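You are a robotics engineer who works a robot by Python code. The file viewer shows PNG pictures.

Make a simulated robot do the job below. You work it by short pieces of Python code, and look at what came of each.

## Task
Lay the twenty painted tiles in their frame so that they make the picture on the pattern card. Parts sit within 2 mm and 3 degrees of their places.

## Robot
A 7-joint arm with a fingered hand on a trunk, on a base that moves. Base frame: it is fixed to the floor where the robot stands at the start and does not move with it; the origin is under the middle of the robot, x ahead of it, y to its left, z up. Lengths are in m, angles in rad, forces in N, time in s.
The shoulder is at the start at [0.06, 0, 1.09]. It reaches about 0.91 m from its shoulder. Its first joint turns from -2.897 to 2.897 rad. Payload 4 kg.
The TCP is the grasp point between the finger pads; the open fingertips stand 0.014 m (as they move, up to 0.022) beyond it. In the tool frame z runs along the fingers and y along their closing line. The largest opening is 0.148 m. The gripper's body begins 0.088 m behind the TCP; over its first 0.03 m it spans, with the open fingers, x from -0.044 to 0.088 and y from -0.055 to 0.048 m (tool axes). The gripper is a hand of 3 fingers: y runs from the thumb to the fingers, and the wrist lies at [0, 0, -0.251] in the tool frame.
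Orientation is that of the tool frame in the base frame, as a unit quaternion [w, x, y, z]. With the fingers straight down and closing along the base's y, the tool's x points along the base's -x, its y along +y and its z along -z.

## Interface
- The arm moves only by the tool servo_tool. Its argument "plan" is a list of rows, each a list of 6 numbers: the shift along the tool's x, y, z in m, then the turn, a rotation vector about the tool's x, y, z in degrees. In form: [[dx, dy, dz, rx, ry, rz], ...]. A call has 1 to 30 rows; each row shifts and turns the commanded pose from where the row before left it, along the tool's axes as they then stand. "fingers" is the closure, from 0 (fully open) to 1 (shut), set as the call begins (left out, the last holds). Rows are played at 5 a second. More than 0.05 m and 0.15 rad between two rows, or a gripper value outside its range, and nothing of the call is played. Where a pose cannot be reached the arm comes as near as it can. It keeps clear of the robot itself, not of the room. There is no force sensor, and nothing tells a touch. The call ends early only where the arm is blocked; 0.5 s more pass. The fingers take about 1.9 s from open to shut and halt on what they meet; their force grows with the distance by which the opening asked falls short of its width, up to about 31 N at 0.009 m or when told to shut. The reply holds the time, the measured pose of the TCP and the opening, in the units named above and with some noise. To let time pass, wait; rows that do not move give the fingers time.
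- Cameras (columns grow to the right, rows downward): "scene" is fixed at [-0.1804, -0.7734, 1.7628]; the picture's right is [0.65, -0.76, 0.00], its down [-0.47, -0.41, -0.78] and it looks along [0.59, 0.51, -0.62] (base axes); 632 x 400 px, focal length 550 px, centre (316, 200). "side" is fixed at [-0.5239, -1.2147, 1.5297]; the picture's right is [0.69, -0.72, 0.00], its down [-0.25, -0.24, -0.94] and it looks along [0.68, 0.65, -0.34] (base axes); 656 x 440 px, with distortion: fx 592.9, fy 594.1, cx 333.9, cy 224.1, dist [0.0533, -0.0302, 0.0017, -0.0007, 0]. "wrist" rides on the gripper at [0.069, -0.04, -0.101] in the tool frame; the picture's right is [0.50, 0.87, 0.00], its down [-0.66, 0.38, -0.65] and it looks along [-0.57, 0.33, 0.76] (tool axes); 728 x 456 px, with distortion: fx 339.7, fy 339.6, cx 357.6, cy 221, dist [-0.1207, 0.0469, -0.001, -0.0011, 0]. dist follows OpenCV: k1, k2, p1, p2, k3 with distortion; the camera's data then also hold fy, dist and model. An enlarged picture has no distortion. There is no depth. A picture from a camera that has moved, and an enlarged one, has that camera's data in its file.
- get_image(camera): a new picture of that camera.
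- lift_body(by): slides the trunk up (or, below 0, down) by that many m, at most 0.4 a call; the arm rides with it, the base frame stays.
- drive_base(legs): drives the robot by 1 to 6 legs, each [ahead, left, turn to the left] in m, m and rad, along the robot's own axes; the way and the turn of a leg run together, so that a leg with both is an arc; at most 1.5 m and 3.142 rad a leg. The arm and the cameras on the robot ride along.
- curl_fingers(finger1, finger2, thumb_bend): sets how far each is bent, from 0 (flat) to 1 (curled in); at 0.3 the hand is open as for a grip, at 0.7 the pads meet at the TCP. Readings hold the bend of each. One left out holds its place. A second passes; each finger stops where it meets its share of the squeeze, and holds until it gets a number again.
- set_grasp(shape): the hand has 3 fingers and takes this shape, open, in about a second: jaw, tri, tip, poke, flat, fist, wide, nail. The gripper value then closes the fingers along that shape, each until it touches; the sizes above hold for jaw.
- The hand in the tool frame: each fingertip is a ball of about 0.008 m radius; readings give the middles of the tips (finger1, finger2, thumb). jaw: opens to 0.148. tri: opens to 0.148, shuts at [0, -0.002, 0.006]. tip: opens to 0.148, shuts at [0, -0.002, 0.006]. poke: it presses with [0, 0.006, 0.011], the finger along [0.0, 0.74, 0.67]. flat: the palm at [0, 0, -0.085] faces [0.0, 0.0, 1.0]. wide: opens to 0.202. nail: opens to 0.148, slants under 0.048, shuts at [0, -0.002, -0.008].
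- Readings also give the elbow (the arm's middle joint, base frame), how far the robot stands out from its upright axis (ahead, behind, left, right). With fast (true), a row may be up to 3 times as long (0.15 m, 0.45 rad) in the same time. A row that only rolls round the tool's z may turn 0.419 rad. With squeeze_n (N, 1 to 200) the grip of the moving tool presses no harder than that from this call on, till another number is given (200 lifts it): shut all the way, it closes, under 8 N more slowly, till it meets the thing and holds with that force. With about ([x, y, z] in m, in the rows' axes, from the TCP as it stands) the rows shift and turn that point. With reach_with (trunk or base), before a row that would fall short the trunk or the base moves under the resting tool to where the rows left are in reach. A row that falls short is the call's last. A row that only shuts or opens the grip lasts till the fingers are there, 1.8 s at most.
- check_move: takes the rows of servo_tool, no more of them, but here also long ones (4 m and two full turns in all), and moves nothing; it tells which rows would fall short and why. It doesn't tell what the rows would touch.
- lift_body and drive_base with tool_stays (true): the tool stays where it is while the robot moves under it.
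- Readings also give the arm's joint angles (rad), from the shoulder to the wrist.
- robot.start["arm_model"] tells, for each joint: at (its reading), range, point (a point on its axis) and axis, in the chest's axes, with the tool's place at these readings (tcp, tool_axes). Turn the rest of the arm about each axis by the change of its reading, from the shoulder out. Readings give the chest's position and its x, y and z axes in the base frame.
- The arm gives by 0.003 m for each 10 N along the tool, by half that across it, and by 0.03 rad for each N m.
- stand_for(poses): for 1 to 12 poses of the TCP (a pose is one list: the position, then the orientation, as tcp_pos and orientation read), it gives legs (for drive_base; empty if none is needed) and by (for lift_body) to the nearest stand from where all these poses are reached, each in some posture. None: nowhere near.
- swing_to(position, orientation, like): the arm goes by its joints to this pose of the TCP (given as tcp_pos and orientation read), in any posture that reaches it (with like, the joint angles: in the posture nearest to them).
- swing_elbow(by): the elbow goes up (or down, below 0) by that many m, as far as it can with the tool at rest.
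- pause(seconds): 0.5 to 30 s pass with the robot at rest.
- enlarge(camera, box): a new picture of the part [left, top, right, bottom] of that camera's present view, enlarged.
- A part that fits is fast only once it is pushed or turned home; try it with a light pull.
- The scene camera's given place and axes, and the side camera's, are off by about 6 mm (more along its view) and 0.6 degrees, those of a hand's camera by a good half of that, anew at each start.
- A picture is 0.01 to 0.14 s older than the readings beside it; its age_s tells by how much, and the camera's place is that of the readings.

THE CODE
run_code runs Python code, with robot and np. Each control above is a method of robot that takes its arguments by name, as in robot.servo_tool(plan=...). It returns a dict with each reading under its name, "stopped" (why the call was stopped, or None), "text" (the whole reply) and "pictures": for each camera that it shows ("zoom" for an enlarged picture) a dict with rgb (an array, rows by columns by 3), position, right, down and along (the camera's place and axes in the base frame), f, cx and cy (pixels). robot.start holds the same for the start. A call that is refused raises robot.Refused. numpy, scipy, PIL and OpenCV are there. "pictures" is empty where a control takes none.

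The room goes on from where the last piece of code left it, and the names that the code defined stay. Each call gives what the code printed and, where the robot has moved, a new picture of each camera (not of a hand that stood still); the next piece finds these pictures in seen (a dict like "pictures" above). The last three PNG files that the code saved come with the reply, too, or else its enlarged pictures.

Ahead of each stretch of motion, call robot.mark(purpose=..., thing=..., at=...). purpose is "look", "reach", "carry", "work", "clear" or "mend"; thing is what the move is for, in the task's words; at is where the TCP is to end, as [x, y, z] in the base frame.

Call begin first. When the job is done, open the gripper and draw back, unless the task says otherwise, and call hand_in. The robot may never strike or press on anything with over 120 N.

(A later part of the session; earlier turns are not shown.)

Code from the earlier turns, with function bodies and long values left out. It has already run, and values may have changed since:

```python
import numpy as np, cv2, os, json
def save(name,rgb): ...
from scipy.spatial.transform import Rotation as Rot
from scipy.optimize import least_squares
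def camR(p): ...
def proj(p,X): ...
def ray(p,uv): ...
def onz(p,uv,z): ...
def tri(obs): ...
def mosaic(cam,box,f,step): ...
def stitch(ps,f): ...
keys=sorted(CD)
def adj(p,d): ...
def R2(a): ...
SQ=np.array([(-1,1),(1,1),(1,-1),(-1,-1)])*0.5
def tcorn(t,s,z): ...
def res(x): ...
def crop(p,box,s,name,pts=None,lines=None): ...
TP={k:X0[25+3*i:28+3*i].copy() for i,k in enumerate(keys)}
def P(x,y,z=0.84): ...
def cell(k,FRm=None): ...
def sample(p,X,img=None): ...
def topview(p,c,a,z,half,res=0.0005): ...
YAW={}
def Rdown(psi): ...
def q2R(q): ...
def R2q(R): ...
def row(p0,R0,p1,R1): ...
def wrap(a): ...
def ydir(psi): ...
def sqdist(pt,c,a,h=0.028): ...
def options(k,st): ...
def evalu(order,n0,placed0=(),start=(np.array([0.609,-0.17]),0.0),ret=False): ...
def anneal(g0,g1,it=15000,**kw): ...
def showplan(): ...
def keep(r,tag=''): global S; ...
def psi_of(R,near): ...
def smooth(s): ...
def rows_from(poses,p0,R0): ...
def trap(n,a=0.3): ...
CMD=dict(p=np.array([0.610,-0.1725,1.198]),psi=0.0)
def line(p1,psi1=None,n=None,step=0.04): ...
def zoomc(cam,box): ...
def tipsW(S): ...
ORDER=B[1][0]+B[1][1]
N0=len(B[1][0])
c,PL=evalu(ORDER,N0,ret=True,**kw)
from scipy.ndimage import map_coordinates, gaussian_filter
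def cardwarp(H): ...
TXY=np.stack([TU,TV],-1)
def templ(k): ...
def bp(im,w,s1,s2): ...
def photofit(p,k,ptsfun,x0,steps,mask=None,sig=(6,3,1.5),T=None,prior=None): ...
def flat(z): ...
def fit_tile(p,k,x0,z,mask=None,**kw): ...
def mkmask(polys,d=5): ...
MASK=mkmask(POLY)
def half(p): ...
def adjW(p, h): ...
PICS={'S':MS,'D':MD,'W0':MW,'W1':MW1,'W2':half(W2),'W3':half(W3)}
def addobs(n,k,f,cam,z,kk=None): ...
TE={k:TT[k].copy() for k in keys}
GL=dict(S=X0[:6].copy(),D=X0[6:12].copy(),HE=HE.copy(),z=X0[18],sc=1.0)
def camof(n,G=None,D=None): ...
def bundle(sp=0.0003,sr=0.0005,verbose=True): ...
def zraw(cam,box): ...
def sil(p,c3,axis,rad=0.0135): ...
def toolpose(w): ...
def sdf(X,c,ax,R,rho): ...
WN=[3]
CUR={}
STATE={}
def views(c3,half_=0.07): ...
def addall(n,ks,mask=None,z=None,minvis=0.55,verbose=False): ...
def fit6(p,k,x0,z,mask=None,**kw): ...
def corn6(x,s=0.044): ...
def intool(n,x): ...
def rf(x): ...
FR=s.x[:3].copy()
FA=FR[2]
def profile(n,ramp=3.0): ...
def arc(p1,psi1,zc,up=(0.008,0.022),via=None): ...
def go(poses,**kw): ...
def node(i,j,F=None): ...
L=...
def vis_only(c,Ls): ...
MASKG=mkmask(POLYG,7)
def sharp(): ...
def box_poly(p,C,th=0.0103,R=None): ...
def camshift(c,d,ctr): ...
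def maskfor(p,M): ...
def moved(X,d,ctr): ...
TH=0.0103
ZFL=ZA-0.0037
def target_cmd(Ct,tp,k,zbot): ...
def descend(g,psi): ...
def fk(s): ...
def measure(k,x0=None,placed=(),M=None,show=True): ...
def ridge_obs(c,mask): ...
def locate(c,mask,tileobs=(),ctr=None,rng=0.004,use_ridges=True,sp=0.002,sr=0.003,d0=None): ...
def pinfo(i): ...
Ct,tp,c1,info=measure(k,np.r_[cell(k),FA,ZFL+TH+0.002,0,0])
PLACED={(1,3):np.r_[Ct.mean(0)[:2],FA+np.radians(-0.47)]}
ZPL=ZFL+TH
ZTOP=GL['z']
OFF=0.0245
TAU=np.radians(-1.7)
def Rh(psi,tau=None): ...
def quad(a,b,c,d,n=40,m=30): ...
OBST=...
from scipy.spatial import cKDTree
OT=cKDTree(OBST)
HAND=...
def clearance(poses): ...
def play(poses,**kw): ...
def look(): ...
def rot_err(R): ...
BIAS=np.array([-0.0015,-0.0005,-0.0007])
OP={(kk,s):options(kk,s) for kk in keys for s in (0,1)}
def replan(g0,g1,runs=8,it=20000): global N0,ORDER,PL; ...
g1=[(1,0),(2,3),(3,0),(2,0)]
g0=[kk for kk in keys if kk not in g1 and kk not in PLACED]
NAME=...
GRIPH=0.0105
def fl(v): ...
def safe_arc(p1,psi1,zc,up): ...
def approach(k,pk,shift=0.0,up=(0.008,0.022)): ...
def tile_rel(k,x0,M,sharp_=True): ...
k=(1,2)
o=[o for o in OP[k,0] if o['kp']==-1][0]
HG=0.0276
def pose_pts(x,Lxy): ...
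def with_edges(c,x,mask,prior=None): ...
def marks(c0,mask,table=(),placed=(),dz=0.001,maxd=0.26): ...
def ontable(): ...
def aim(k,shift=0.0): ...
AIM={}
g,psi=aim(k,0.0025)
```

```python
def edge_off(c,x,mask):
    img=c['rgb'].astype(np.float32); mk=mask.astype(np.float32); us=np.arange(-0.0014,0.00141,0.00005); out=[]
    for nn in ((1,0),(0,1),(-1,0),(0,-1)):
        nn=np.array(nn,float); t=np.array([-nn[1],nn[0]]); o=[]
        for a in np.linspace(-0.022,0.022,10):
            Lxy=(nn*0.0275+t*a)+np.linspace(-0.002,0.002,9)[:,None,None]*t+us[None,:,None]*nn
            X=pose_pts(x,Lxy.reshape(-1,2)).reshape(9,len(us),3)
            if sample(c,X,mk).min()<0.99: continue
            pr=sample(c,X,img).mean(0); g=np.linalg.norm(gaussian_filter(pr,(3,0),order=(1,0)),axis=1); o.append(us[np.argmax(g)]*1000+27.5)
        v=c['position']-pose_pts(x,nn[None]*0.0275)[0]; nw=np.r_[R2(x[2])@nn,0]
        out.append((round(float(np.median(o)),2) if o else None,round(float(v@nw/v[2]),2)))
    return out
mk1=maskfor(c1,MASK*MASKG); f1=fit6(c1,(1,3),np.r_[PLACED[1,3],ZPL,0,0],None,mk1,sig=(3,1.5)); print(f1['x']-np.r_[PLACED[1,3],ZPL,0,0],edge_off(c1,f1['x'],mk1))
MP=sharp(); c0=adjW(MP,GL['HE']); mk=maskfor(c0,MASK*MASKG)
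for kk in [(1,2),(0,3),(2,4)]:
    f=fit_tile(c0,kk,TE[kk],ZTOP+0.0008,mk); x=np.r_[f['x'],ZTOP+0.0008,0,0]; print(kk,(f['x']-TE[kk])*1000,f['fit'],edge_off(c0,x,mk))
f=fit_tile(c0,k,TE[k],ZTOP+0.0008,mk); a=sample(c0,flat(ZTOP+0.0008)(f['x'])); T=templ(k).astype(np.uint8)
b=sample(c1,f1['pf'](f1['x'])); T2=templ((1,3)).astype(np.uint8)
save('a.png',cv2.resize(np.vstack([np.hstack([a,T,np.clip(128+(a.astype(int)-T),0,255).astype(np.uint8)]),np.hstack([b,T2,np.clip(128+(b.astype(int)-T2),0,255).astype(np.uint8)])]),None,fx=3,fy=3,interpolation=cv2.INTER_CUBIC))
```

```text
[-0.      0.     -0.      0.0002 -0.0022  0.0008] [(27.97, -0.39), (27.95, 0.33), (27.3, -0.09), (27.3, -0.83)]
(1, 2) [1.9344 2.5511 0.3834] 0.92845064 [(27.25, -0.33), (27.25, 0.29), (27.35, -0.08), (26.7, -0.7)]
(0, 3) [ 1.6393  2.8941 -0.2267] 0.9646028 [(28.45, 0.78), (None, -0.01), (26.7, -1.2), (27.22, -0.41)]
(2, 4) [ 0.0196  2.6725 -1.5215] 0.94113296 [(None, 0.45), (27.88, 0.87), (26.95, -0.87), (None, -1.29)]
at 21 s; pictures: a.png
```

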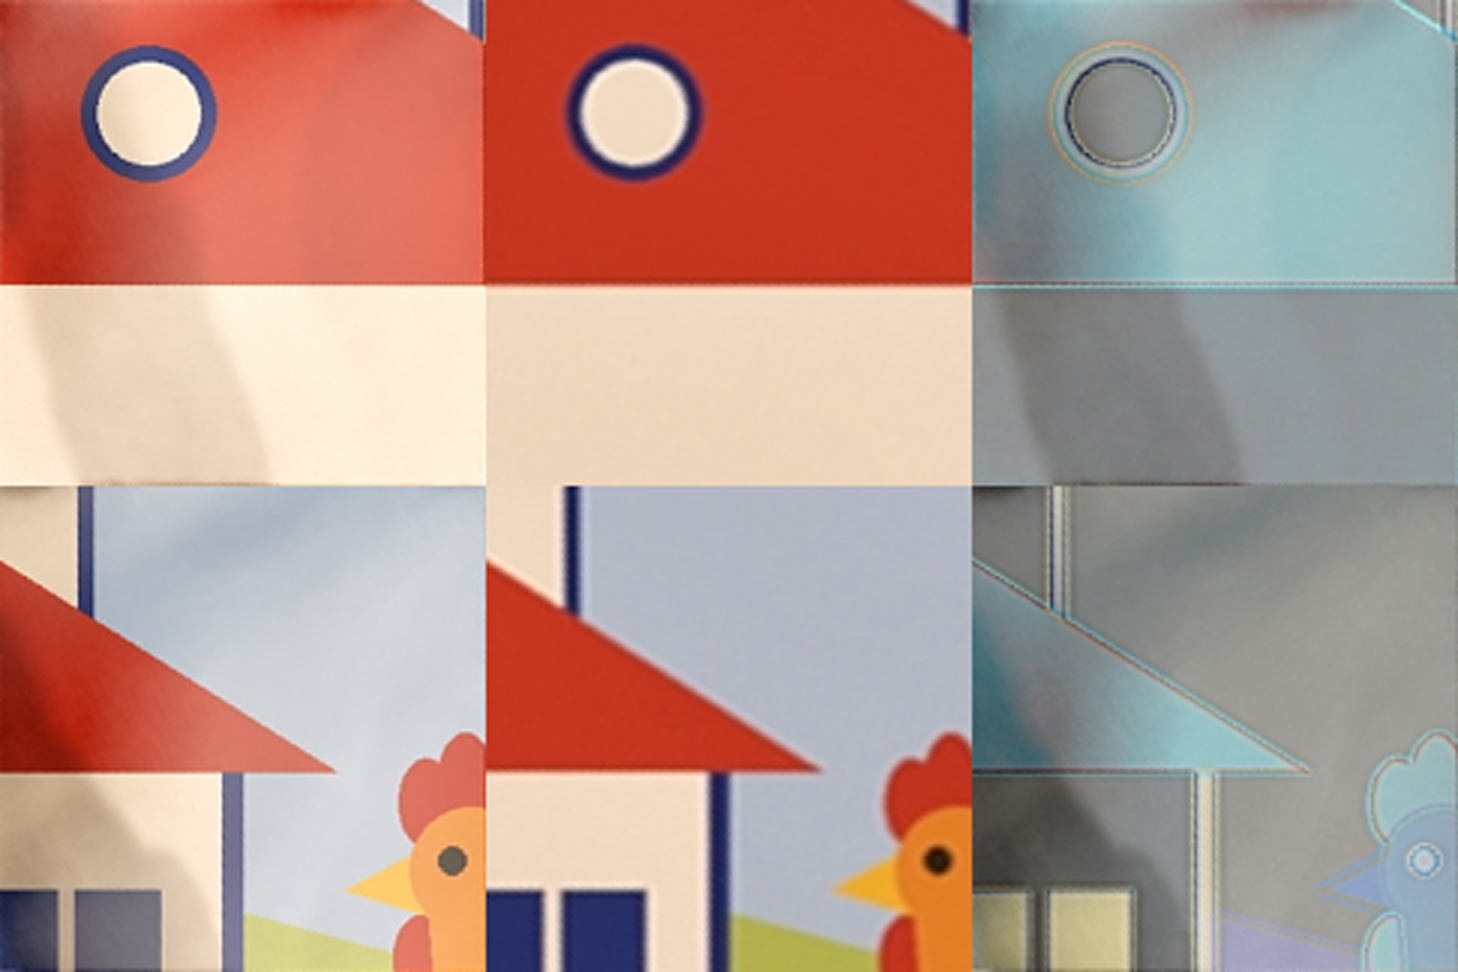

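```python
def aim(k,shift=0.0):
    global BIAS
    f,c0,mk=tile_rel(k,np.r_[TE[k],ZTOP+0.001,0,0],MASK*MASKG); x0=f['x']; p,R=CUR['p'],CUR['R']
    assert f['fit']>0.8,f['fit']
    ms=marks(c0,mk,table=[kk for kk in ontable() if kk!=k],maxd=0.3)
    own=(tcorn(TE[k],0.044,ZTOP),proj(c0,corn6(x0)),0.0003)
    c1,info=locate(c0,mk,[m[:3] for m in ms]+[own],ctr=p,use_ridges=False,sp=0.003); d6=info['d']
    x=fit_tile(c1,k,TE[k],ZTOP,mk,sig=(4,2))['x']; tp=moved(p,d6,p); Rt=Rot.from_rotvec(d6[3:]).as_matrix()@R
    psi_seen=psi_of(Rt,CMD['psi']); da=(x[2]-psi_seen+np.pi/4)%(np.pi/2)-np.pi/4; psi=psi_seen+da; y=ydir(psi)
    want=np.r_[x[:2]+(OFF+shift)*y-0.0007*np.array([-y[1],y[0]]),ZTOP+GRIPH]; d=want-tp
    print('aim: fit %.2f'%f['fit'],'own z %.1f'%((x0[3]-ZTOP)*1000),'all z %.1f'%(-d6[2]*1000),'n',len(ms),'step',(d*1000).round(1),'turn %.2f'%np.degrees(da),'true-cmd',((tp-CMD['p'])*1000).round(1),'rot err',rot_err(Rt))
    AIM['im']=crop(c1,(250,0,1050,560),1,'a.png',lines=[tcorn(x,0.056,ZTOP)[[0,1,2,3,0]]]); AIM['x']=x
    assert np.linalg.norm(d[:2])<0.007 and abs(da)<0.06 and abs(d[2]+0.0205)<0.004
    return CMD['p']+d,CMD['psi']+da
def inhand(k,x0=None,M=None):
    n=look(); pic=sharp(); c0=adjW(pic,GL['HE']); mk=maskfor(c0,MASKG if M is None else M); p,R=CUR['p'],CUR['R']
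    ce=p+R@(HOLD['c'] if x0 is None else x0); f=fit6(c0,k,np.r_[ce[:2],psi_of(R,CMD['psi'])+HOLD['rel'],ce[2],0,0],None,mk)
    C=(corn6(f['x'],0.056)-p)@R; return f,C,c0,mk
HOLD={}
def grip(k,g,psi):
    h=CMD['p'][2]-g[2]; play([(g+[0,0,h*s],psi) for s in (0.6,0.17,0)])
    r=keep(robot.curl_fingers(finger1=0.63,finger2=0.63,thumb_bend=0.45),'curl')
    HOLD.update(k=k,c=np.array([0.0007,-0.023,0.0095]),rel=round((AIM['x'][2]-psi)/(np.pi/2))*np.pi/2)
    f,C,c0,mk=inhand(k); tips=np.array(r['fingertips']); HOLD['c']=C.mean(0); HOLD['x']=f['x']
    print('grip: tips',(tips*1000).round(1).tolist(),'fit %.2f'%f['fit'],'tile in tool',(C.mean(0)*1000).round(1),'corner z',(C[:,2]*1000).round(1),'tilt',np.degrees(f['x'][4:]).round(1))
    AIM['im2']=crop(c0,(250,0,1050,560),1,'b.png',lines=[corn6(f['x'],0.056)[[0,1,2,3,0]]])
    assert f['fit']>0.75 and tips[:2,1].mean()-tips[2,1]>0.0655
g,psi=aim(k,0.0025); print(g)
grip(k,g,psi)
a,b=views(np.r_[TE[k][:2],0.835],0.08); crop(b,(0,0,656,440),1.5,'c.png')
```

```text
aim: fit 0.95 own z -1.3 all z -0.8 n 4 step [  0.9  -0.1 -21.9] turn -0.37 true-cmd [-2.4 -1.2  0.7] rot err [ 0.23 -0.17  0.43]
[ 0.6525 -0.2693  0.8379]
grip: tips [[18.1, 11.8, 6.9], [-18.2, 12.2, 6.9], [-0.2, -55.2, 6.2]] fit 0.94 tile in tool [  0.3 -21.6   9.8] corner z [ 8.1 10.7 11.6  8.9] tilt [1.1 0.8]
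at 23 s; pictures: scene, wrist, side, a.png, b.png, c.png
```

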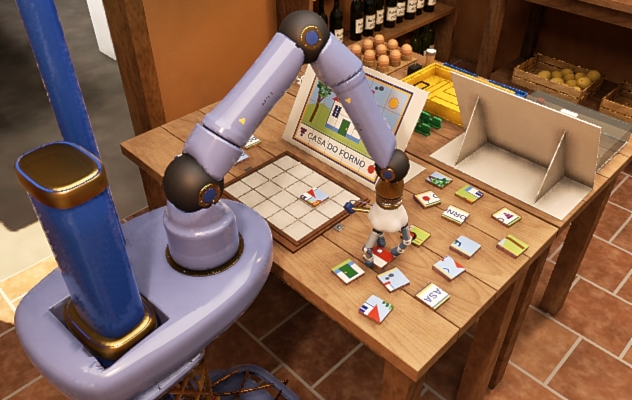

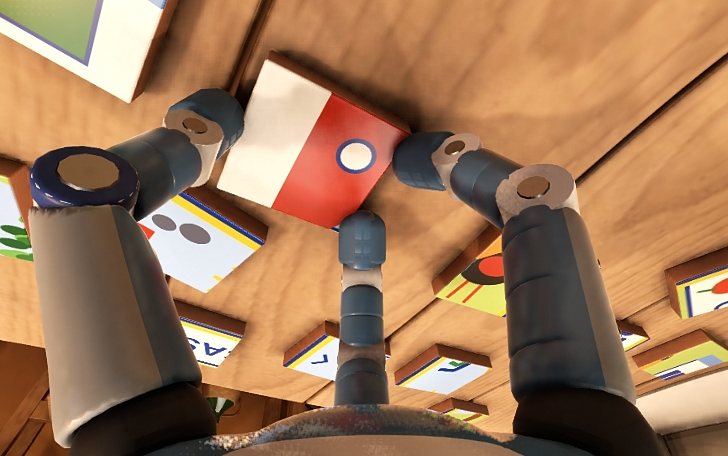

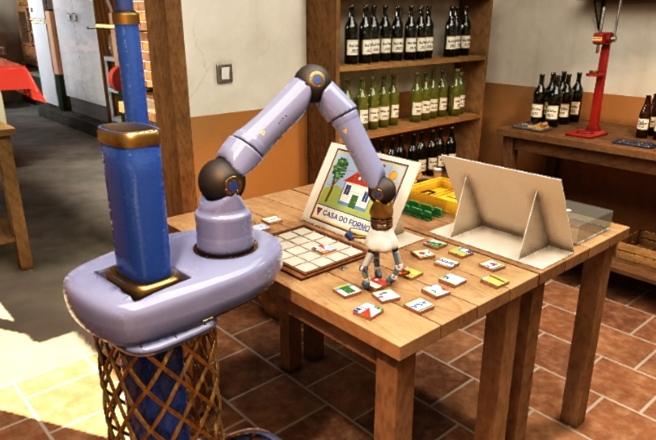

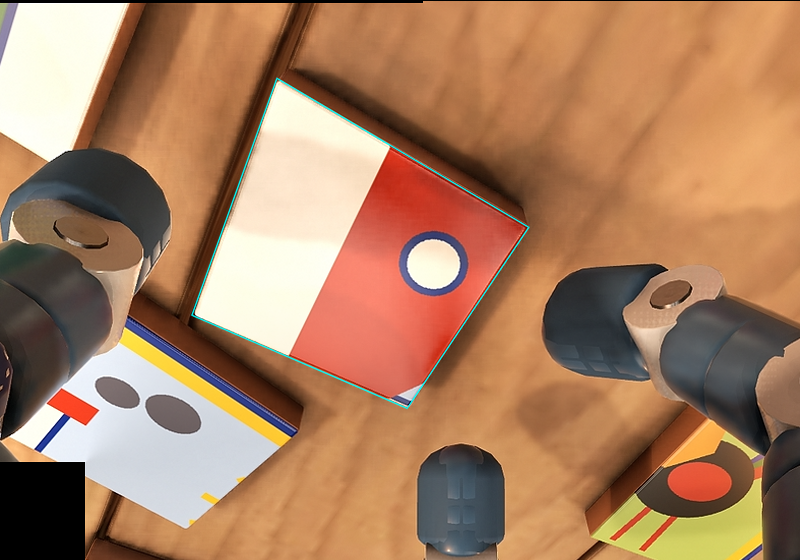

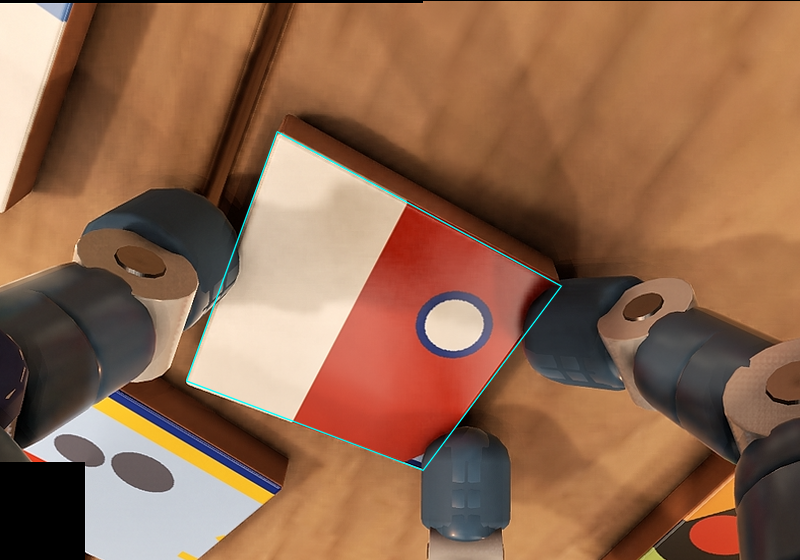

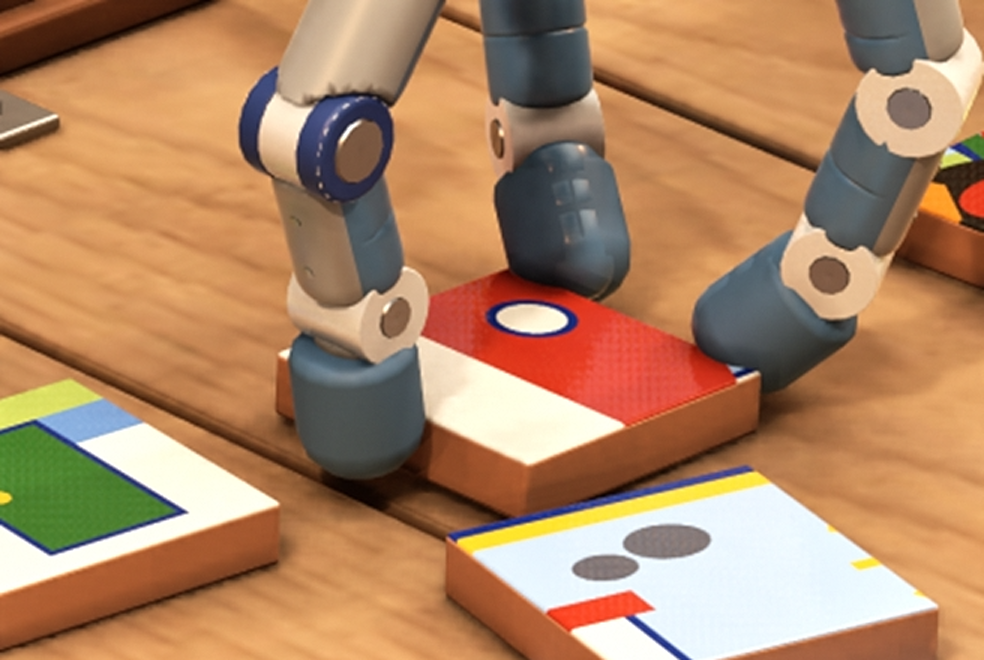

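```python
def drop_height(k,psi):
    y=ydir(psi-FA); d=(-int(round(y[0])),-int(round(y[1]))); h=0.001
    for s in (1,-1):
        nb=(k[0]+s*d[0],k[1]+s*d[1])
        if nb in PLACED: return None
        if not(0<=nb[0]<4 and 0<=nb[1]<5): h=0.0022
    return h
def carry(k,pp,up=(0.008,0.024)):
    rel=HOLD['x'][2]-psi_of(CUR['R'],CMD['psi']); psi=pp+wrap(FA-rel-pp); assert abs(psi-pp)<0.1,(psi,pp)
    g=np.r_[cell(k),ZPL+0.0185]-Rh(psi)@HOLD['c']-BIAS
    robot.mark(purpose='carry',thing=NAME[k],at=fl(g-[0,0,0.017]))
    go(safe_arc(g,psi,0.882,up))
def survey(k,held=True,show='a.png'):
    if held: f,C,c0,mk=inhand(k)
    else:
        f,c0,mk=tile_rel(k,np.r_[cell(k),FA,ZPL+0.0015,0,0],MASK*MASKG); C=(corn6(f['x'],0.056)-CUR['p'])@CUR['R']
    p=CUR['p']; mk2=mk.copy(); cv2.fillPoly(mk2,[box_poly(c0,corn6(f['x'],0.057))],0); mk2=cv2.erode(mk2,np.ones((3,3),np.uint8))
    others=[kk for kk in PLACED if kk!=k]; ms=marks(c0,mk2,placed=others,dz=0.0015,maxd=0.3)
    cg=c0 if not ms else locate(c0,mk2,[m[:3] for m in ms],ctr=p,use_ridges=False)[0]
    mk3=mk2.copy()
    for kk in others:
        C_=tcorn(PLACED[kk],0.056,ZPL)
        if ((C_-cg['position'])@cg['along']).min()>0.02: cv2.fillPoly(mk3,[box_poly(cg,C_,0.0066)],0)
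    c1,info=locate(c0,mk3,[m[:3] for m in ms],ctr=p,d0=[-0.001,0,-0.001,0,0,0])
    Ct=moved(corn6(f['x'],0.056),info['d'],p); tp=moved(p,info['d'],p); e=Ct[1]-Ct[0]+Ct[2]-Ct[3]
    o=dict(Ct=Ct,tp=tp,c1=c1,info=info,off=(Ct.mean(0)[:2]-cell(k))@R2(FA)*1000,yaw=np.degrees(wrap(np.arctan2(e[1],e[0])-FA)),h=(Ct[:,2]-ZPL)*1000,C=C,fit=f['fit'],ms=ms,mk=mk2)
    print(' off',o['off'].round(2),'yaw %.2f'%o['yaw'],'h',o['h'].round(1),'fit %.2f'%f['fit'],'intool',(C.mean(0)*1000).round(1),'true-cmd',((tp-CMD['p'])*1000).round(1),'| ridges',info['nr'],'tiles',info['nt'],'med %.2f score %.2f'%(info.get('med',0),info.get('score',0)),'sd',(info.get('sd',np.ones(6))[:3]*1000).round(1))
    o['im']=crop(c1,(0,0,c1['rgb'].shape[1],min(600,c1['rgb'].shape[0])),1,show,lines=vis_only(c1,L)+[Ct[[0,1,2,3,0]]])
    if held: HOLD['c']=C.mean(0)
    return o
carry(k,o['pp']); sv=survey(k); print(np.array(S['fingertips'])*1000,drop_height(k,CMD['psi']))
```

```text
t 26.1 rows 12 q [-0.764, 0.798, -0.62, 1.92, 0.75, 0.632, -0.262] trunk 0.01 card clearance 0.110
 off [ 1.86 -3.94] yaw 0.88 h [10.  13.5  3.6  0. ] fit 0.55 intool [ -4.  -19.8  22.2] true-cmd [-1.9  0.   0. ] | ridges 35 tiles 0 med 0.01 score 0.64 sd [0.1 0.1 0.2]
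[[ 17.9  10.3   7.5]
 [-18.1  11.6   5.8]
 [ -0.2 -55.2   6.2]] 0.001
at 26 s; pictures: scene, wrist, side, a.png
```

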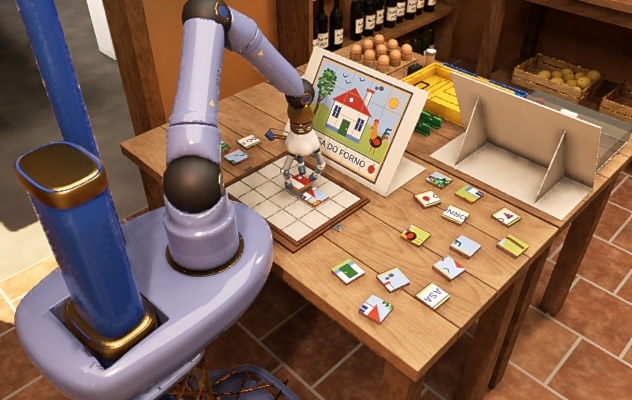

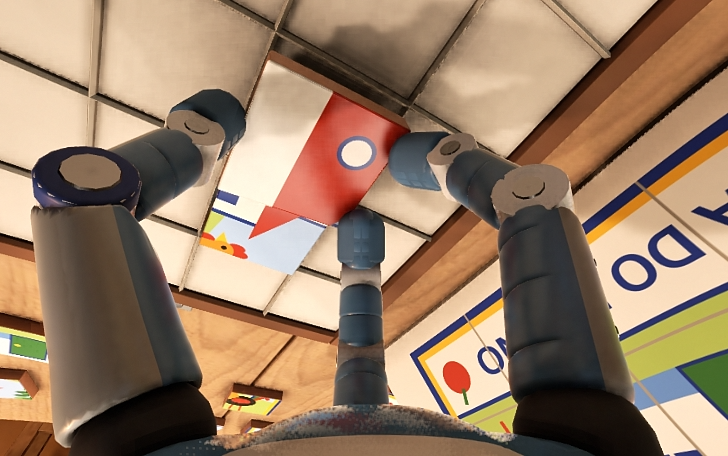

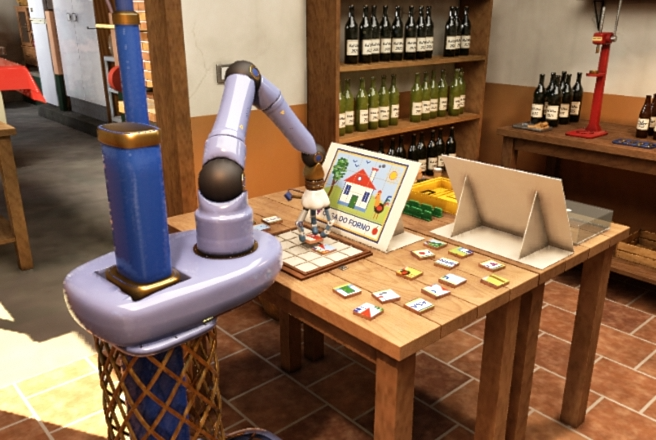

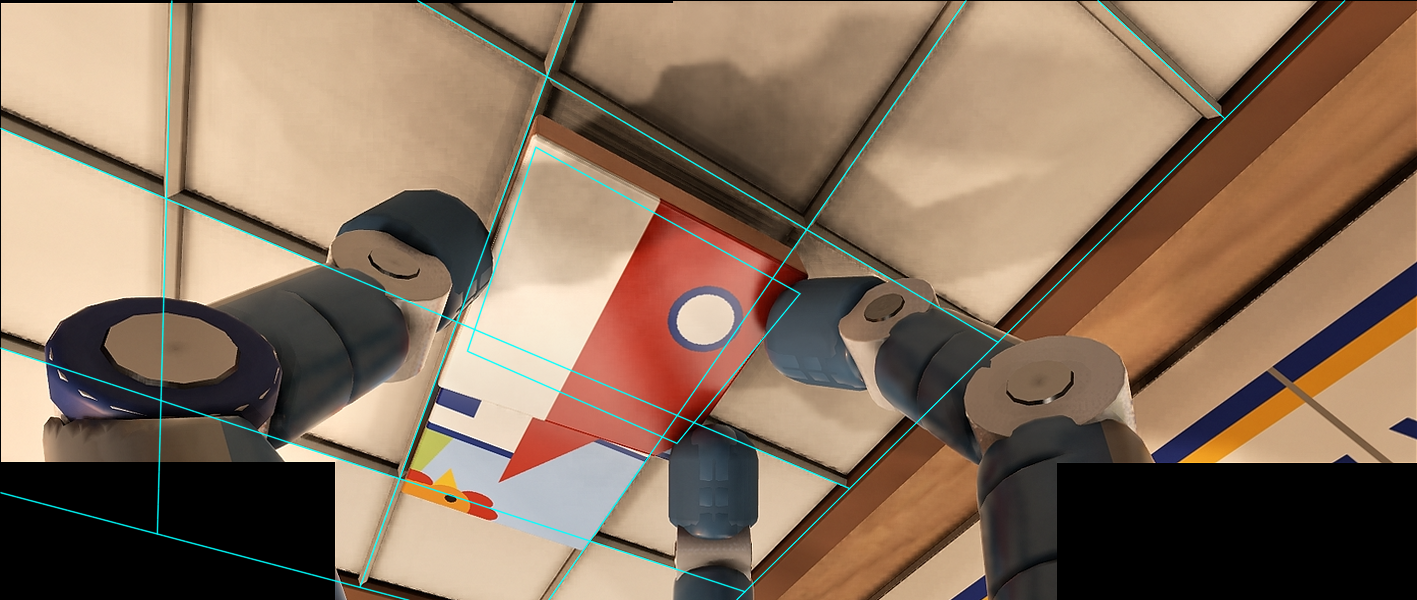

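```python
def with_edges(c,x,mask,xp=None,sz=0.0008,st=0.02):
    img=c['rgb'].astype(np.float32); mk=mask.astype(np.float32); uv0=proj(c,corn6(x,0.03)); sc=np.linalg.norm(np.array([x[0],x[1],x[3]])-c['position'])/c['f']; us=np.arange(-0.0016,0.00161,0.00005); dz=np.array([0,0,0.0005]); xp=x.copy() if xp is None else xp
    for it in range(3):
        E=[]
        for nn in ((1,0),(0,1),(-1,0),(0,-1)):
            nn=np.array(nn,float); t=np.array([-nn[1],nn[0]])
            for a in np.linspace(-0.023,0.023,12):
                Lxy=(nn*HG+t*a)+np.linspace(-0.0018,0.0018,9)[:,None,None]*t+us[None,:,None]*nn
                X=(pose_pts(x,Lxy.reshape(-1,2))-dz).reshape(9,len(us),3)
                if sample(c,X,mk).min()<0.99: continue
                pr=sample(c,X,img).mean(0); g=np.linalg.norm(gaussian_filter(pr,(3,0),order=(1,0)),axis=1); i=np.argmax(g*np.exp(-0.5*(us/(0.0008 if it==0 else 0.0005))**2)); i=max(0,i-4)+np.argmax(g[max(0,i-4):i+5])
                if g[i]>1.5 and abs(us[i])<0.0013: E.append((proj(c,X[4,i])[0],nn,min(1,g[i]/5)))
        if len(E)<8: return x,0,9
        D=ray(c,np.array([e[0] for e in E])); Nn=np.array([e[1] for e in E]); Wt=np.array([e[2] for e in E])
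        def rf(y):
            R=Rot.from_rotvec([y[4],y[5],0]).as_matrix(); o=np.array([y[0],y[1],y[3]])-dz; t=((o-c['position'])@R[:,2])/(D@R[:,2])
            Lc=((c['position']+D*t[:,None]-o)@R)[:,:2]@R2(y[2]); r=[((Lc*Nn).sum(1)-HG)*Wt/0.0004,((proj(c,corn6(y,0.03))-uv0)*sc/0.00025).ravel(),(y[3:]-xp[3:])/[sz,st,st]]
            return np.concatenate(r)
        s=least_squares(rf,x,loss='soft_l1',x_scale=[1e-3,1e-3,.03,1e-3,.03,.03]); x=s.x
    return x,len(E),np.median(np.abs(s.fun[:len(E)]))*0.4
def photo6(p,k,x0,mask,sig=(3,1.8),sz=0.001,st=0.025):
    img=p['rgb'].astype(np.float32); T=templ(k); x=np.array(x0,float); mk=mask.astype(np.float32); steps=np.array([3e-4,3e-4,0.01,5e-4,0.02,0.02])
    pf=lambda y:pose_pts(y,TXY.reshape(-1,2)).reshape(*TXY.shape[:2],3)
    for s,free in [(6,0),(3.5,0)]+[(q,1) for q in sig]:
        for it in range(6):
            w=(sample(p,pf(x),mk)>0.99).astype(np.float32)
            if w.mean()<0.25: return None
            Tb=bp(T,w,s,s*4); I=lambda xx:bp(sample(p,pf(xx),img),w,s*0.9,s*4); I0=I(x); sel=cv2.erode(w,np.ones((3,3)))>0
            A=np.linalg.lstsq(Tb[sel],I0[sel],rcond=None)[0]; e=I0[sel]-Tb[sel]@A; m=6 if free else 3
            J=np.stack([((I(x+np.eye(6)[i]*steps[i])-I(x-np.eye(6)[i]*steps[i]))[sel]/2).ravel() for i in range(m)],1)
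            en=np.linalg.norm(e,axis=1); c=max(3*np.median(en),0.8*np.sqrt(np.mean(I0[sel]**2))); ww=np.repeat(1/(1+(en/c)**2),3)
            Hh=J.T@(J*ww[:,None]); lam=(0.3/0.04)**2/((Hh[0,0]+Hh[1,1])/2); Pm=((steps/np.array([0.005,0.005,0.1,sz,st,st]))**2)[:m]
            d=-np.linalg.solve(Hh*lam+np.diag(Pm),lam*J.T@(e.ravel()*ww)+Pm*((x-x0)/steps)[:m]); d=np.clip(d*1.1,-2*s,2*s); x[:m]+=d*steps[:m]
            if np.abs(d).max()<0.03*s: break
    return dict(x=x,fit=1-np.sum(e**2)/np.sum(I0[sel]**2),vis=w.mean(),pf=pf)
def best6(c0,k,x0,mk,sz=0.001,st=0.025):
    f=photo6(c0,k,x0,mk,sz=sz,st=st); x,ne,me=with_edges(c0,f['x'].copy(),mk,xp=np.array(x0,float),sz=sz*1.5,st=st*1.5); f['x_photo']=f['x']; f['x']=x; f['ne']=ne; f['me']=me; return f
def inhand(k,x0=None,M=None):
    n=look(); pic=sharp(); c0=adjW(pic,GL['HE']); mk=maskfor(c0,MASKG if M is None else M); p,R=CUR['p'],CUR['R']
    ce=p+R@(HOLD['c'] if x0 is None else x0); f=best6(c0,k,np.r_[ce[:2],psi_of(R,CMD['psi'])+HOLD['rel'],ce[2],0,0],mk)
    print('   edges',f['ne'],'%.2f'%f['me'],'edge-photo',((f['x']-f['x_photo'])*[1000,1000,57.3,1000,57.3,57.3]).round(1))
    C=(corn6(f['x'],0.056)-p)@R; return f,C,c0,mk
def tile_rel(k,x0,M):
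    n=look(); c0=adjW(sharp(),GL['HE']); mk=maskfor(c0,M)
    f=fit_tile(c0,k,x0[:3],x0[3],mk,sig=(8,4)); f=best6(c0,k,np.r_[f['x'],x0[3:]],mk,sz=0.002,st=0.04)
    return f,c0,mk
def marks(c0,mask,table=(),placed=(),dz=0.001,maxd=0.26):
    out=[]
    for kk in list(table)+list(placed):
        t,z=(PLACED[kk],ZPL) if kk in placed else (TE[kk],ZTOP); dd=np.r_[t[:2],z]-c0['position']
        if dd@c0['along']<0.62*np.linalg.norm(dd) or np.linalg.norm(dd)>maxd: continue
        if (sample(c0,flat(z)(t)[::8,::8],mask.astype(np.float32))>0.99).mean()<0.45: continue
        f=photo6(c0,kk,np.r_[t,z+dz,0,0],mask,sz=0.002,st=0.01,sig=(2,))
        if not f or f['fit']<0.8: continue
        w=sample(c0,f['pf'](f['x']),mask.astype(np.float32))>0.99; m=TXY[w].mean(0); h=0.022*np.sqrt(w.mean())
        Lq=m+SQ*h*1.4; out.append((np.c_[Lq@R2(t[2]).T+t[:2],np.full(4,z)],proj(c0,pose_pts(f['x'],Lq)),0.0006 if kk in placed else 0.0009,kk,f['x']))
    return out
HOLD['c']=np.array([0.0003,-0.0216,0.0098]); sv=survey(k)
```

```text
edges 31 0.19 edge-photo [-0.2  0.5 -0.2  1.3 -1.1  0.8]
 off [0.01 0.61] yaw -0.33 h [19.9 15.4 16.7 21.2] fit 0.81 intool [  0.5 -21.3  10.6] true-cmd [-1.9  0.  -0. ] | ridges 35 tiles 1 med 0.02 score 0.64 sd [0.1 0.1 0.2]
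at 26 s; pictures: a.png
```

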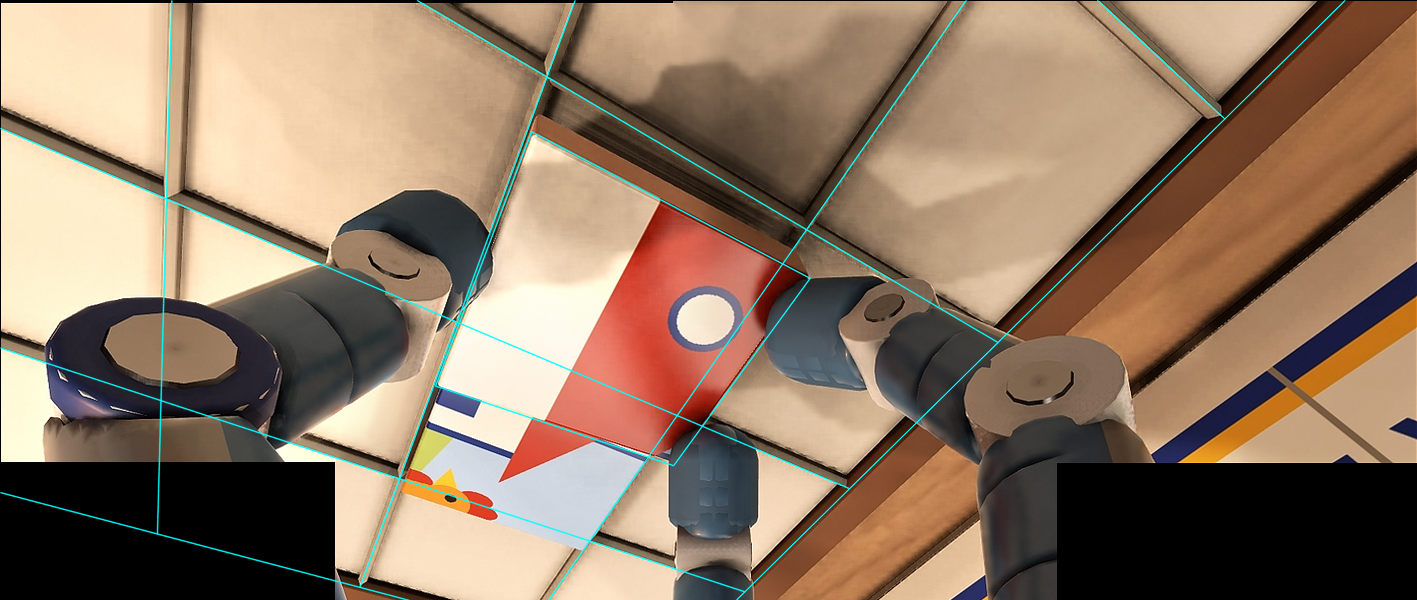

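```python
Ct=sv['Ct']; c1=sv['c1']
def boxlines(Ct):
    nrm=np.cross(Ct[1]-Ct[0],Ct[1]-Ct[2]); nrm/=np.linalg.norm(nrm)*np.sign(nrm[2]); B_=Ct-nrm*TH
    return [Ct[[0,1,2,3,0]],B_[[0,1,2,3,0]]]
crop(c1,(400,90,860,500),2.5,'a.png',lines=boxlines(Ct))
a,b=views(Ct.mean(0),0.07); crop(a,(0,0,632,400),1.6,'b.png',lines=boxlines(Ct)+[tcorn(PLACED[1,3],0.056,ZPL)[[0,1,2,3,0]]]); crop(b,(0,0,656,440),1.6,'c.png',lines=boxlines(Ct)+[tcorn(PLACED[1,3],0.056,ZPL)[[0,1,2,3,0]]])
```

```text
at 26 s; pictures: a.png, b.png, c.png
```

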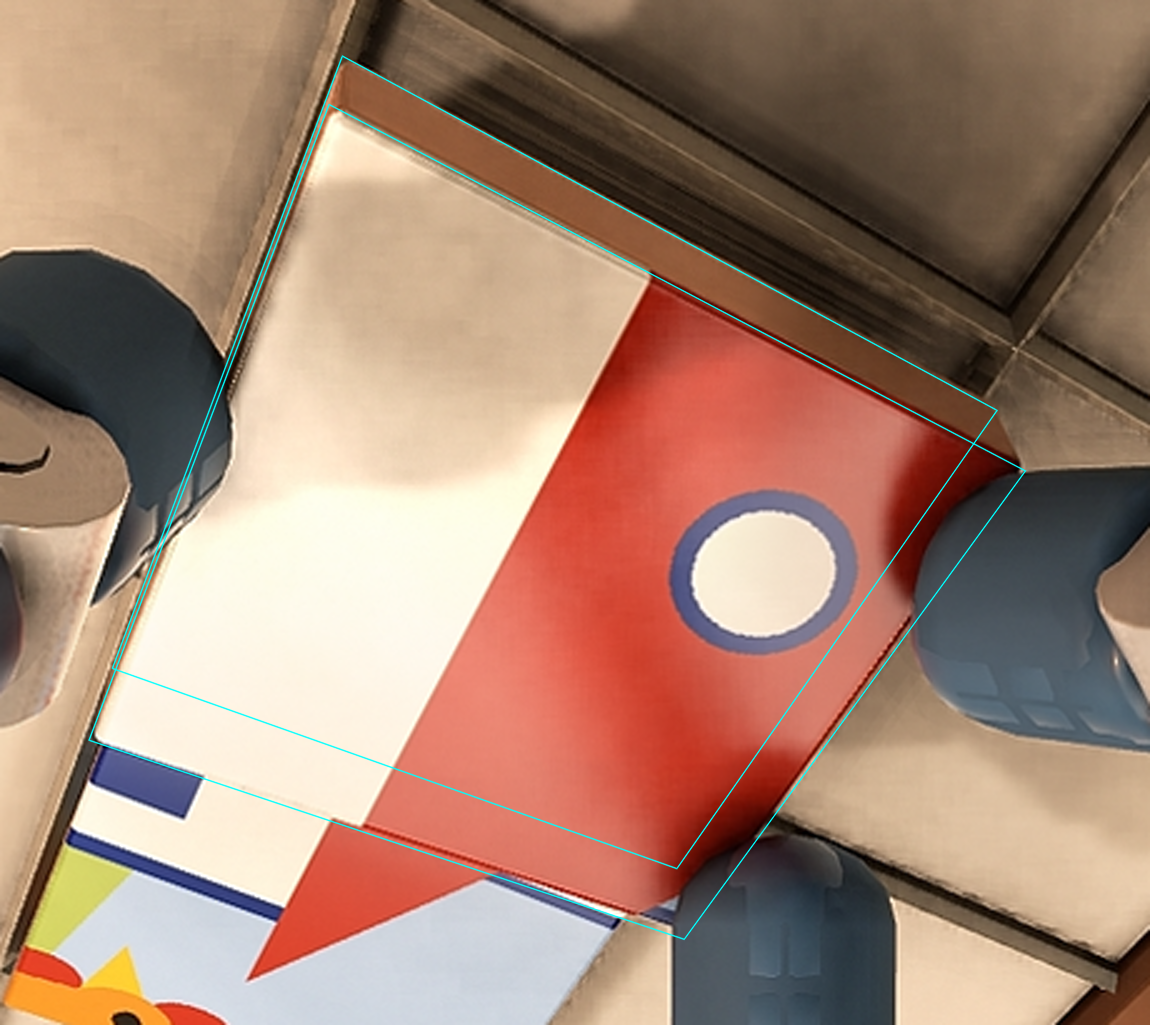

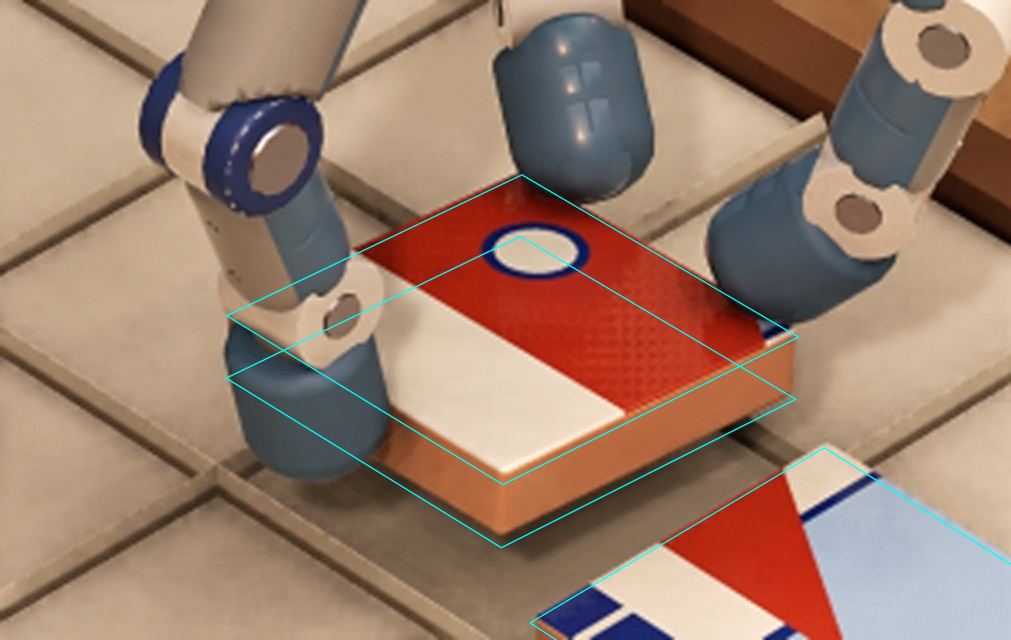

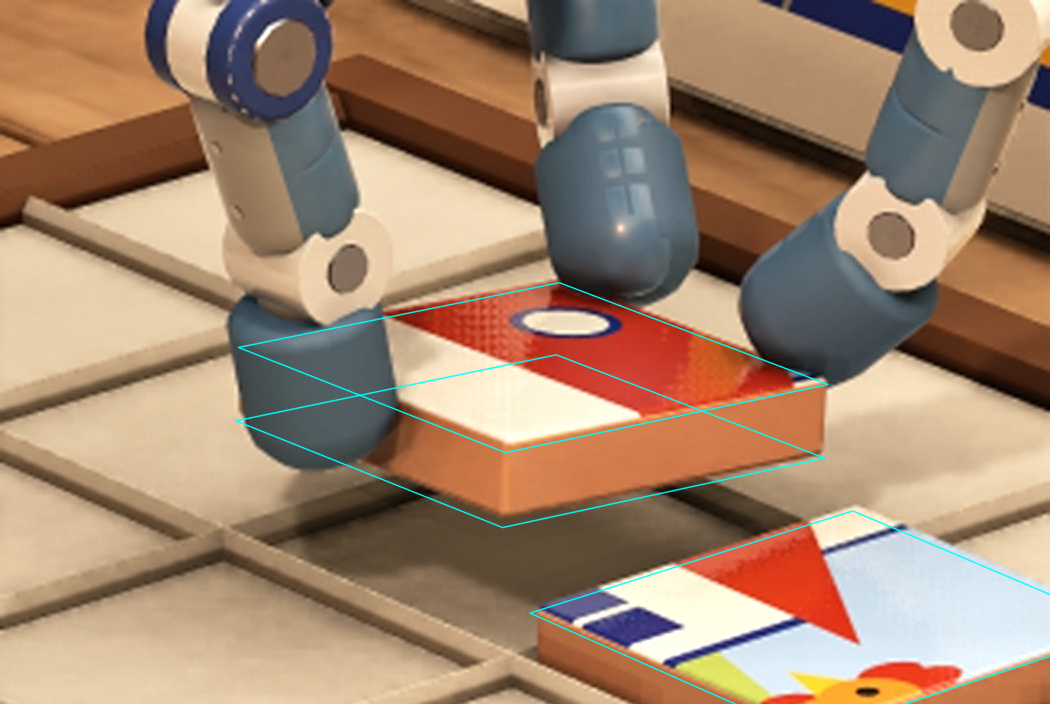

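```python
def play(poses,tau=None,**kw):
    tau=TAU if tau is None else tau; n=len(poses); t0=CMD['tau']
    ts=[t0+(tau-t0)*(smooth(np.clip((i-1)/max(1,n-3),0,1)) if n>4 else min(1,(i+1)/max(1,n-2))) for i in range(n)]
    rows=rows_from([(p,Rh(a,t)) for (p,a),t in zip(poses,ts)],CMD['p'],Rh(CMD['psi'],t0))
    cl=clearance(poses); assert cl>0.015,('near card',cl)
    if n>4:
        ck=robot.check_move(plan=rows); assert not ck.get('would fall short'),ck['text']
    r=keep(robot.servo_tool(plan=rows,**kw),'servo'); CMD.update(p=np.array(poses[-1][0],float),psi=poses[-1][1],tau=tau); S['cmd']=(CMD['p'].copy(),CMD['psi'])
    err=np.linalg.norm(np.array(r['tcp_pos'])-CMD['p'])
    if n>4: print('t',r['time_s'],'rows',n,'q',r['joint angles'],'trunk',r['trunk travel left (down, up)'][1],'card clearance %.3f'%cl)
    if r['stopped'] or 'short' in r['text'] or err>0.008: print(r['text']); raise RuntimeError('move did not end as planned')
    return r
def level_target(sv,k,h,extra=0.0,level=True):
    Ct,tp=sv['Ct'],sv['tp']; ce=Ct.mean(0); e=Ct[1]-Ct[0]+Ct[2]-Ct[3]; da=wrap(FR[2]-np.arctan2(e[1],e[0]))
    nrm=np.cross(Ct[3]-Ct[0]+Ct[2]-Ct[1],e); nrm/=np.linalg.norm(nrm)*np.sign(nrm[2]); y=ydir(CMD['psi'])
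    dt=(-np.arcsin(nrm[:2]@y)+extra) if level else 0; tau=CMD['tau']+dt; psi=CMD['psi']+da
    Rd=Rh(psi,tau)@Rh(CMD['psi'],CMD['tau']).T; n2=Rd@nrm
    top=np.r_[cell(k)+0.5*TH*n2[:2],ZPL+h]
    return CMD['p']+(top+Rd@(tp-ce)-tp),psi,tau
g,psi,tau=level_target(sv,k,0.0015,extra=np.radians(-0.5)); print((g-CMD['p'])*1000,np.degrees([psi-CMD['psi'],tau]))
h=CMD['p'][2]-g[2]; play([(g+[0,0,h*s],psi) for s in (0.85,0.5,0.13,0)],tau=tau)
sv=survey(k); print(np.array(S['fingertips'])*1000)
a,b=views(sv['Ct'].mean(0),0.07); crop(b,(0,0,656,440),1.6,'c.png',lines=boxlines(sv['Ct']))
```

```text
[ -1.1682  -0.2976 -14.9976] [ 0.3303 -6.7776]
   edges 31 0.14 edge-photo [-0.1  0.2 -0.2  0.8 -1.   0.2]
 off [-0.63  0.05] yaw -0.53 h [1.7 1.2 2.3 2.8] fit 0.84 intool [  0.5 -21.3  10.5] true-cmd [-2.4 -0.2  0.3] | ridges 21 tiles 1 med 0.02 score 0.69 sd [0.1 0.2 0.1]
[[ 17.9  10.3   7.5]
 [-18.1  11.6   5.8]
 [ -0.2 -55.2   6.2]]
at 27 s; pictures: scene, wrist, side, a.png, c.png
```

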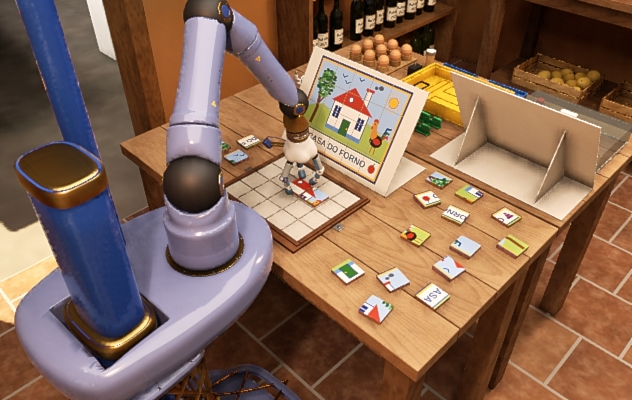

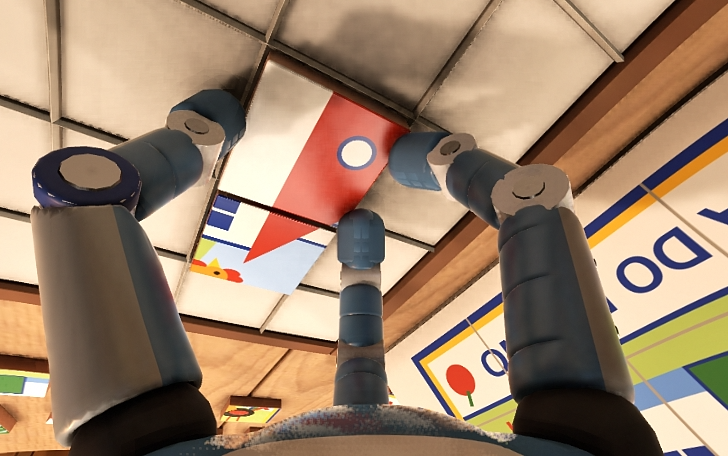

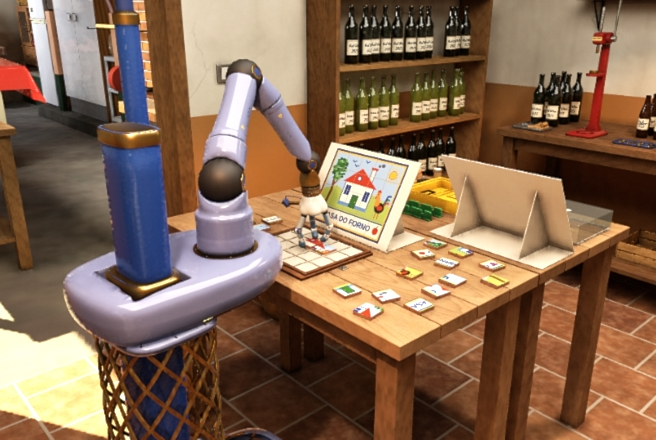

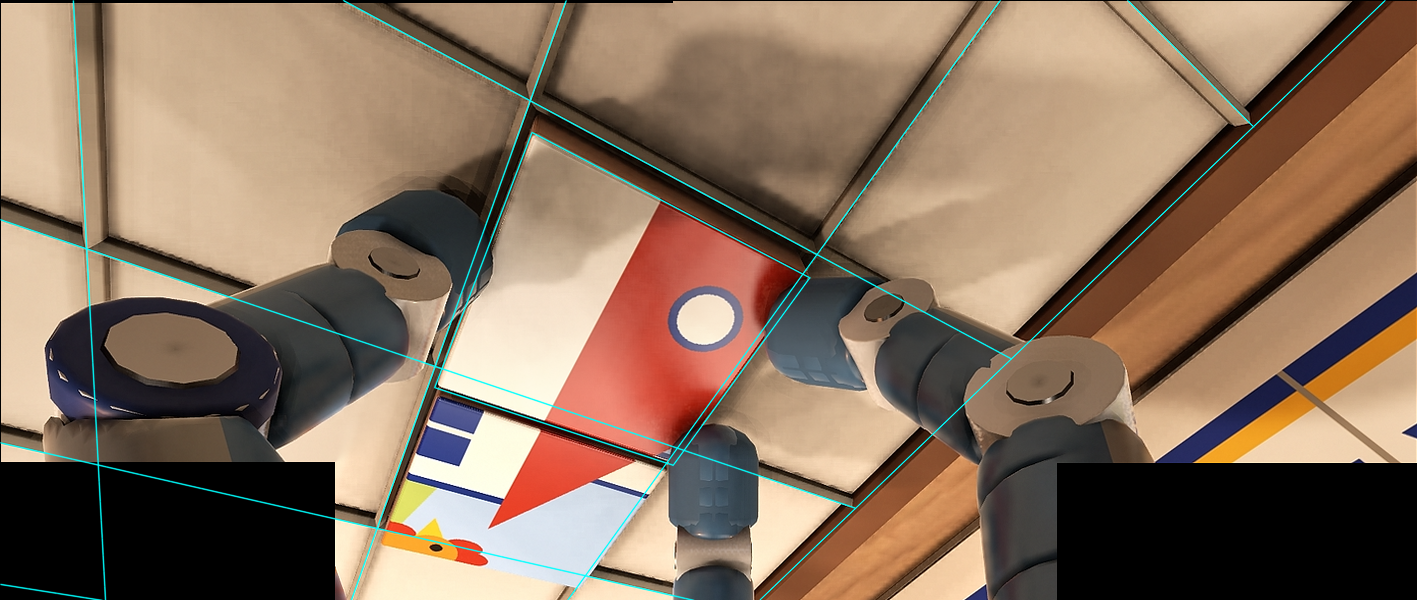

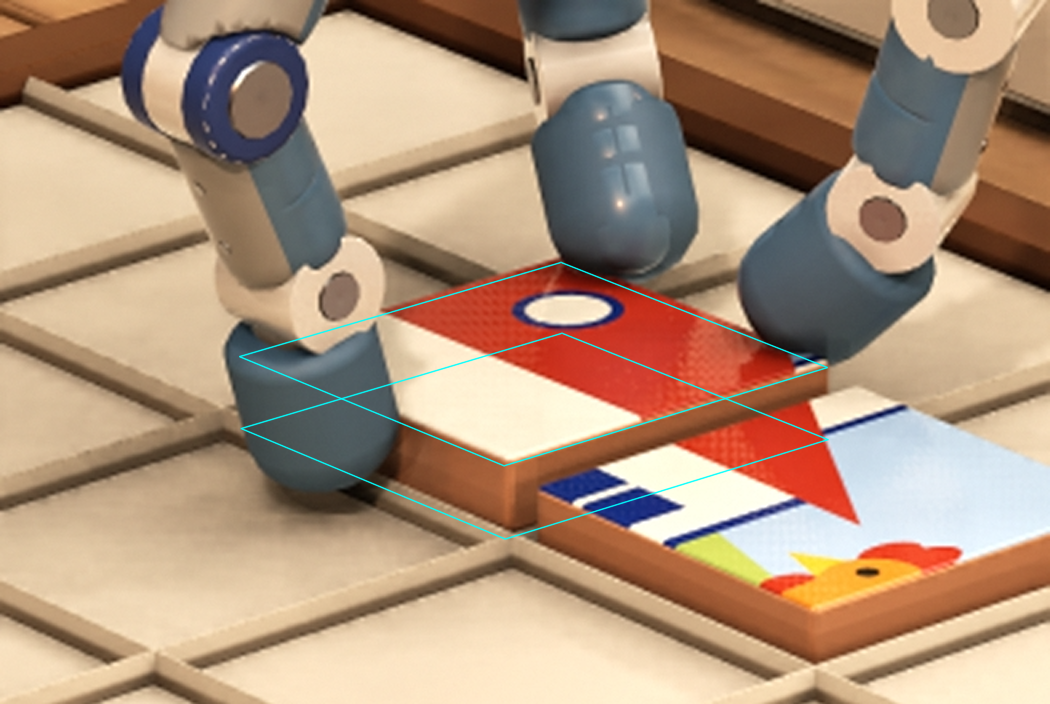

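```python
def release(k):
    robot.mark(purpose='clear',thing=NAME[k],at=fl(CMD['p']))
    r=keep(robot.curl_fingers(finger1=0.60,finger2=0.60,thumb_bend=0.405),'curl'); print('release',r['time_s'],r['bend'],(np.array(r['fingertips'])*1000).round(1).tolist())
    sv=survey(k,held=False,show='c.png'); ok=np.abs(sv['off']).max()<1.0 and abs(sv['h'].mean())<1.0 and np.ptp(sv['h'])<2.0
    if ok: PLACED[k]=np.r_[cell(k)+R2(FA)@np.clip(sv['off'],-0.5,0.5)/1000,FA+np.radians(sv['yaw'])]
    print('SEATED' if ok else 'NOT SEATED?'); return sv,ok
sv,ok=release(k)
a,b=views(sv['Ct'].mean(0),0.07); crop(b,(0,0,656,440),1.6,'b.png')
```

```text
release 28.2 [0.6, 0.6, 0.41] [[21.6, 14.7, 5.6], [-22.8, 13.1, 6.0], [0.3, -64.5, 5.6]]
 off [-0.55 -0.49] yaw -0.44 h [0.3 0.1 0.1 0.3] fit 0.90 intool [ -0.1 -21.5  12.6] true-cmd [-2.4 -0.2  0.7] | ridges 21 tiles 1 med 0.04 score 0.67 sd [0.1 0.2 0.1]
SEATED
at 28 s; pictures: scene, wrist, side, c.png, b.png
```

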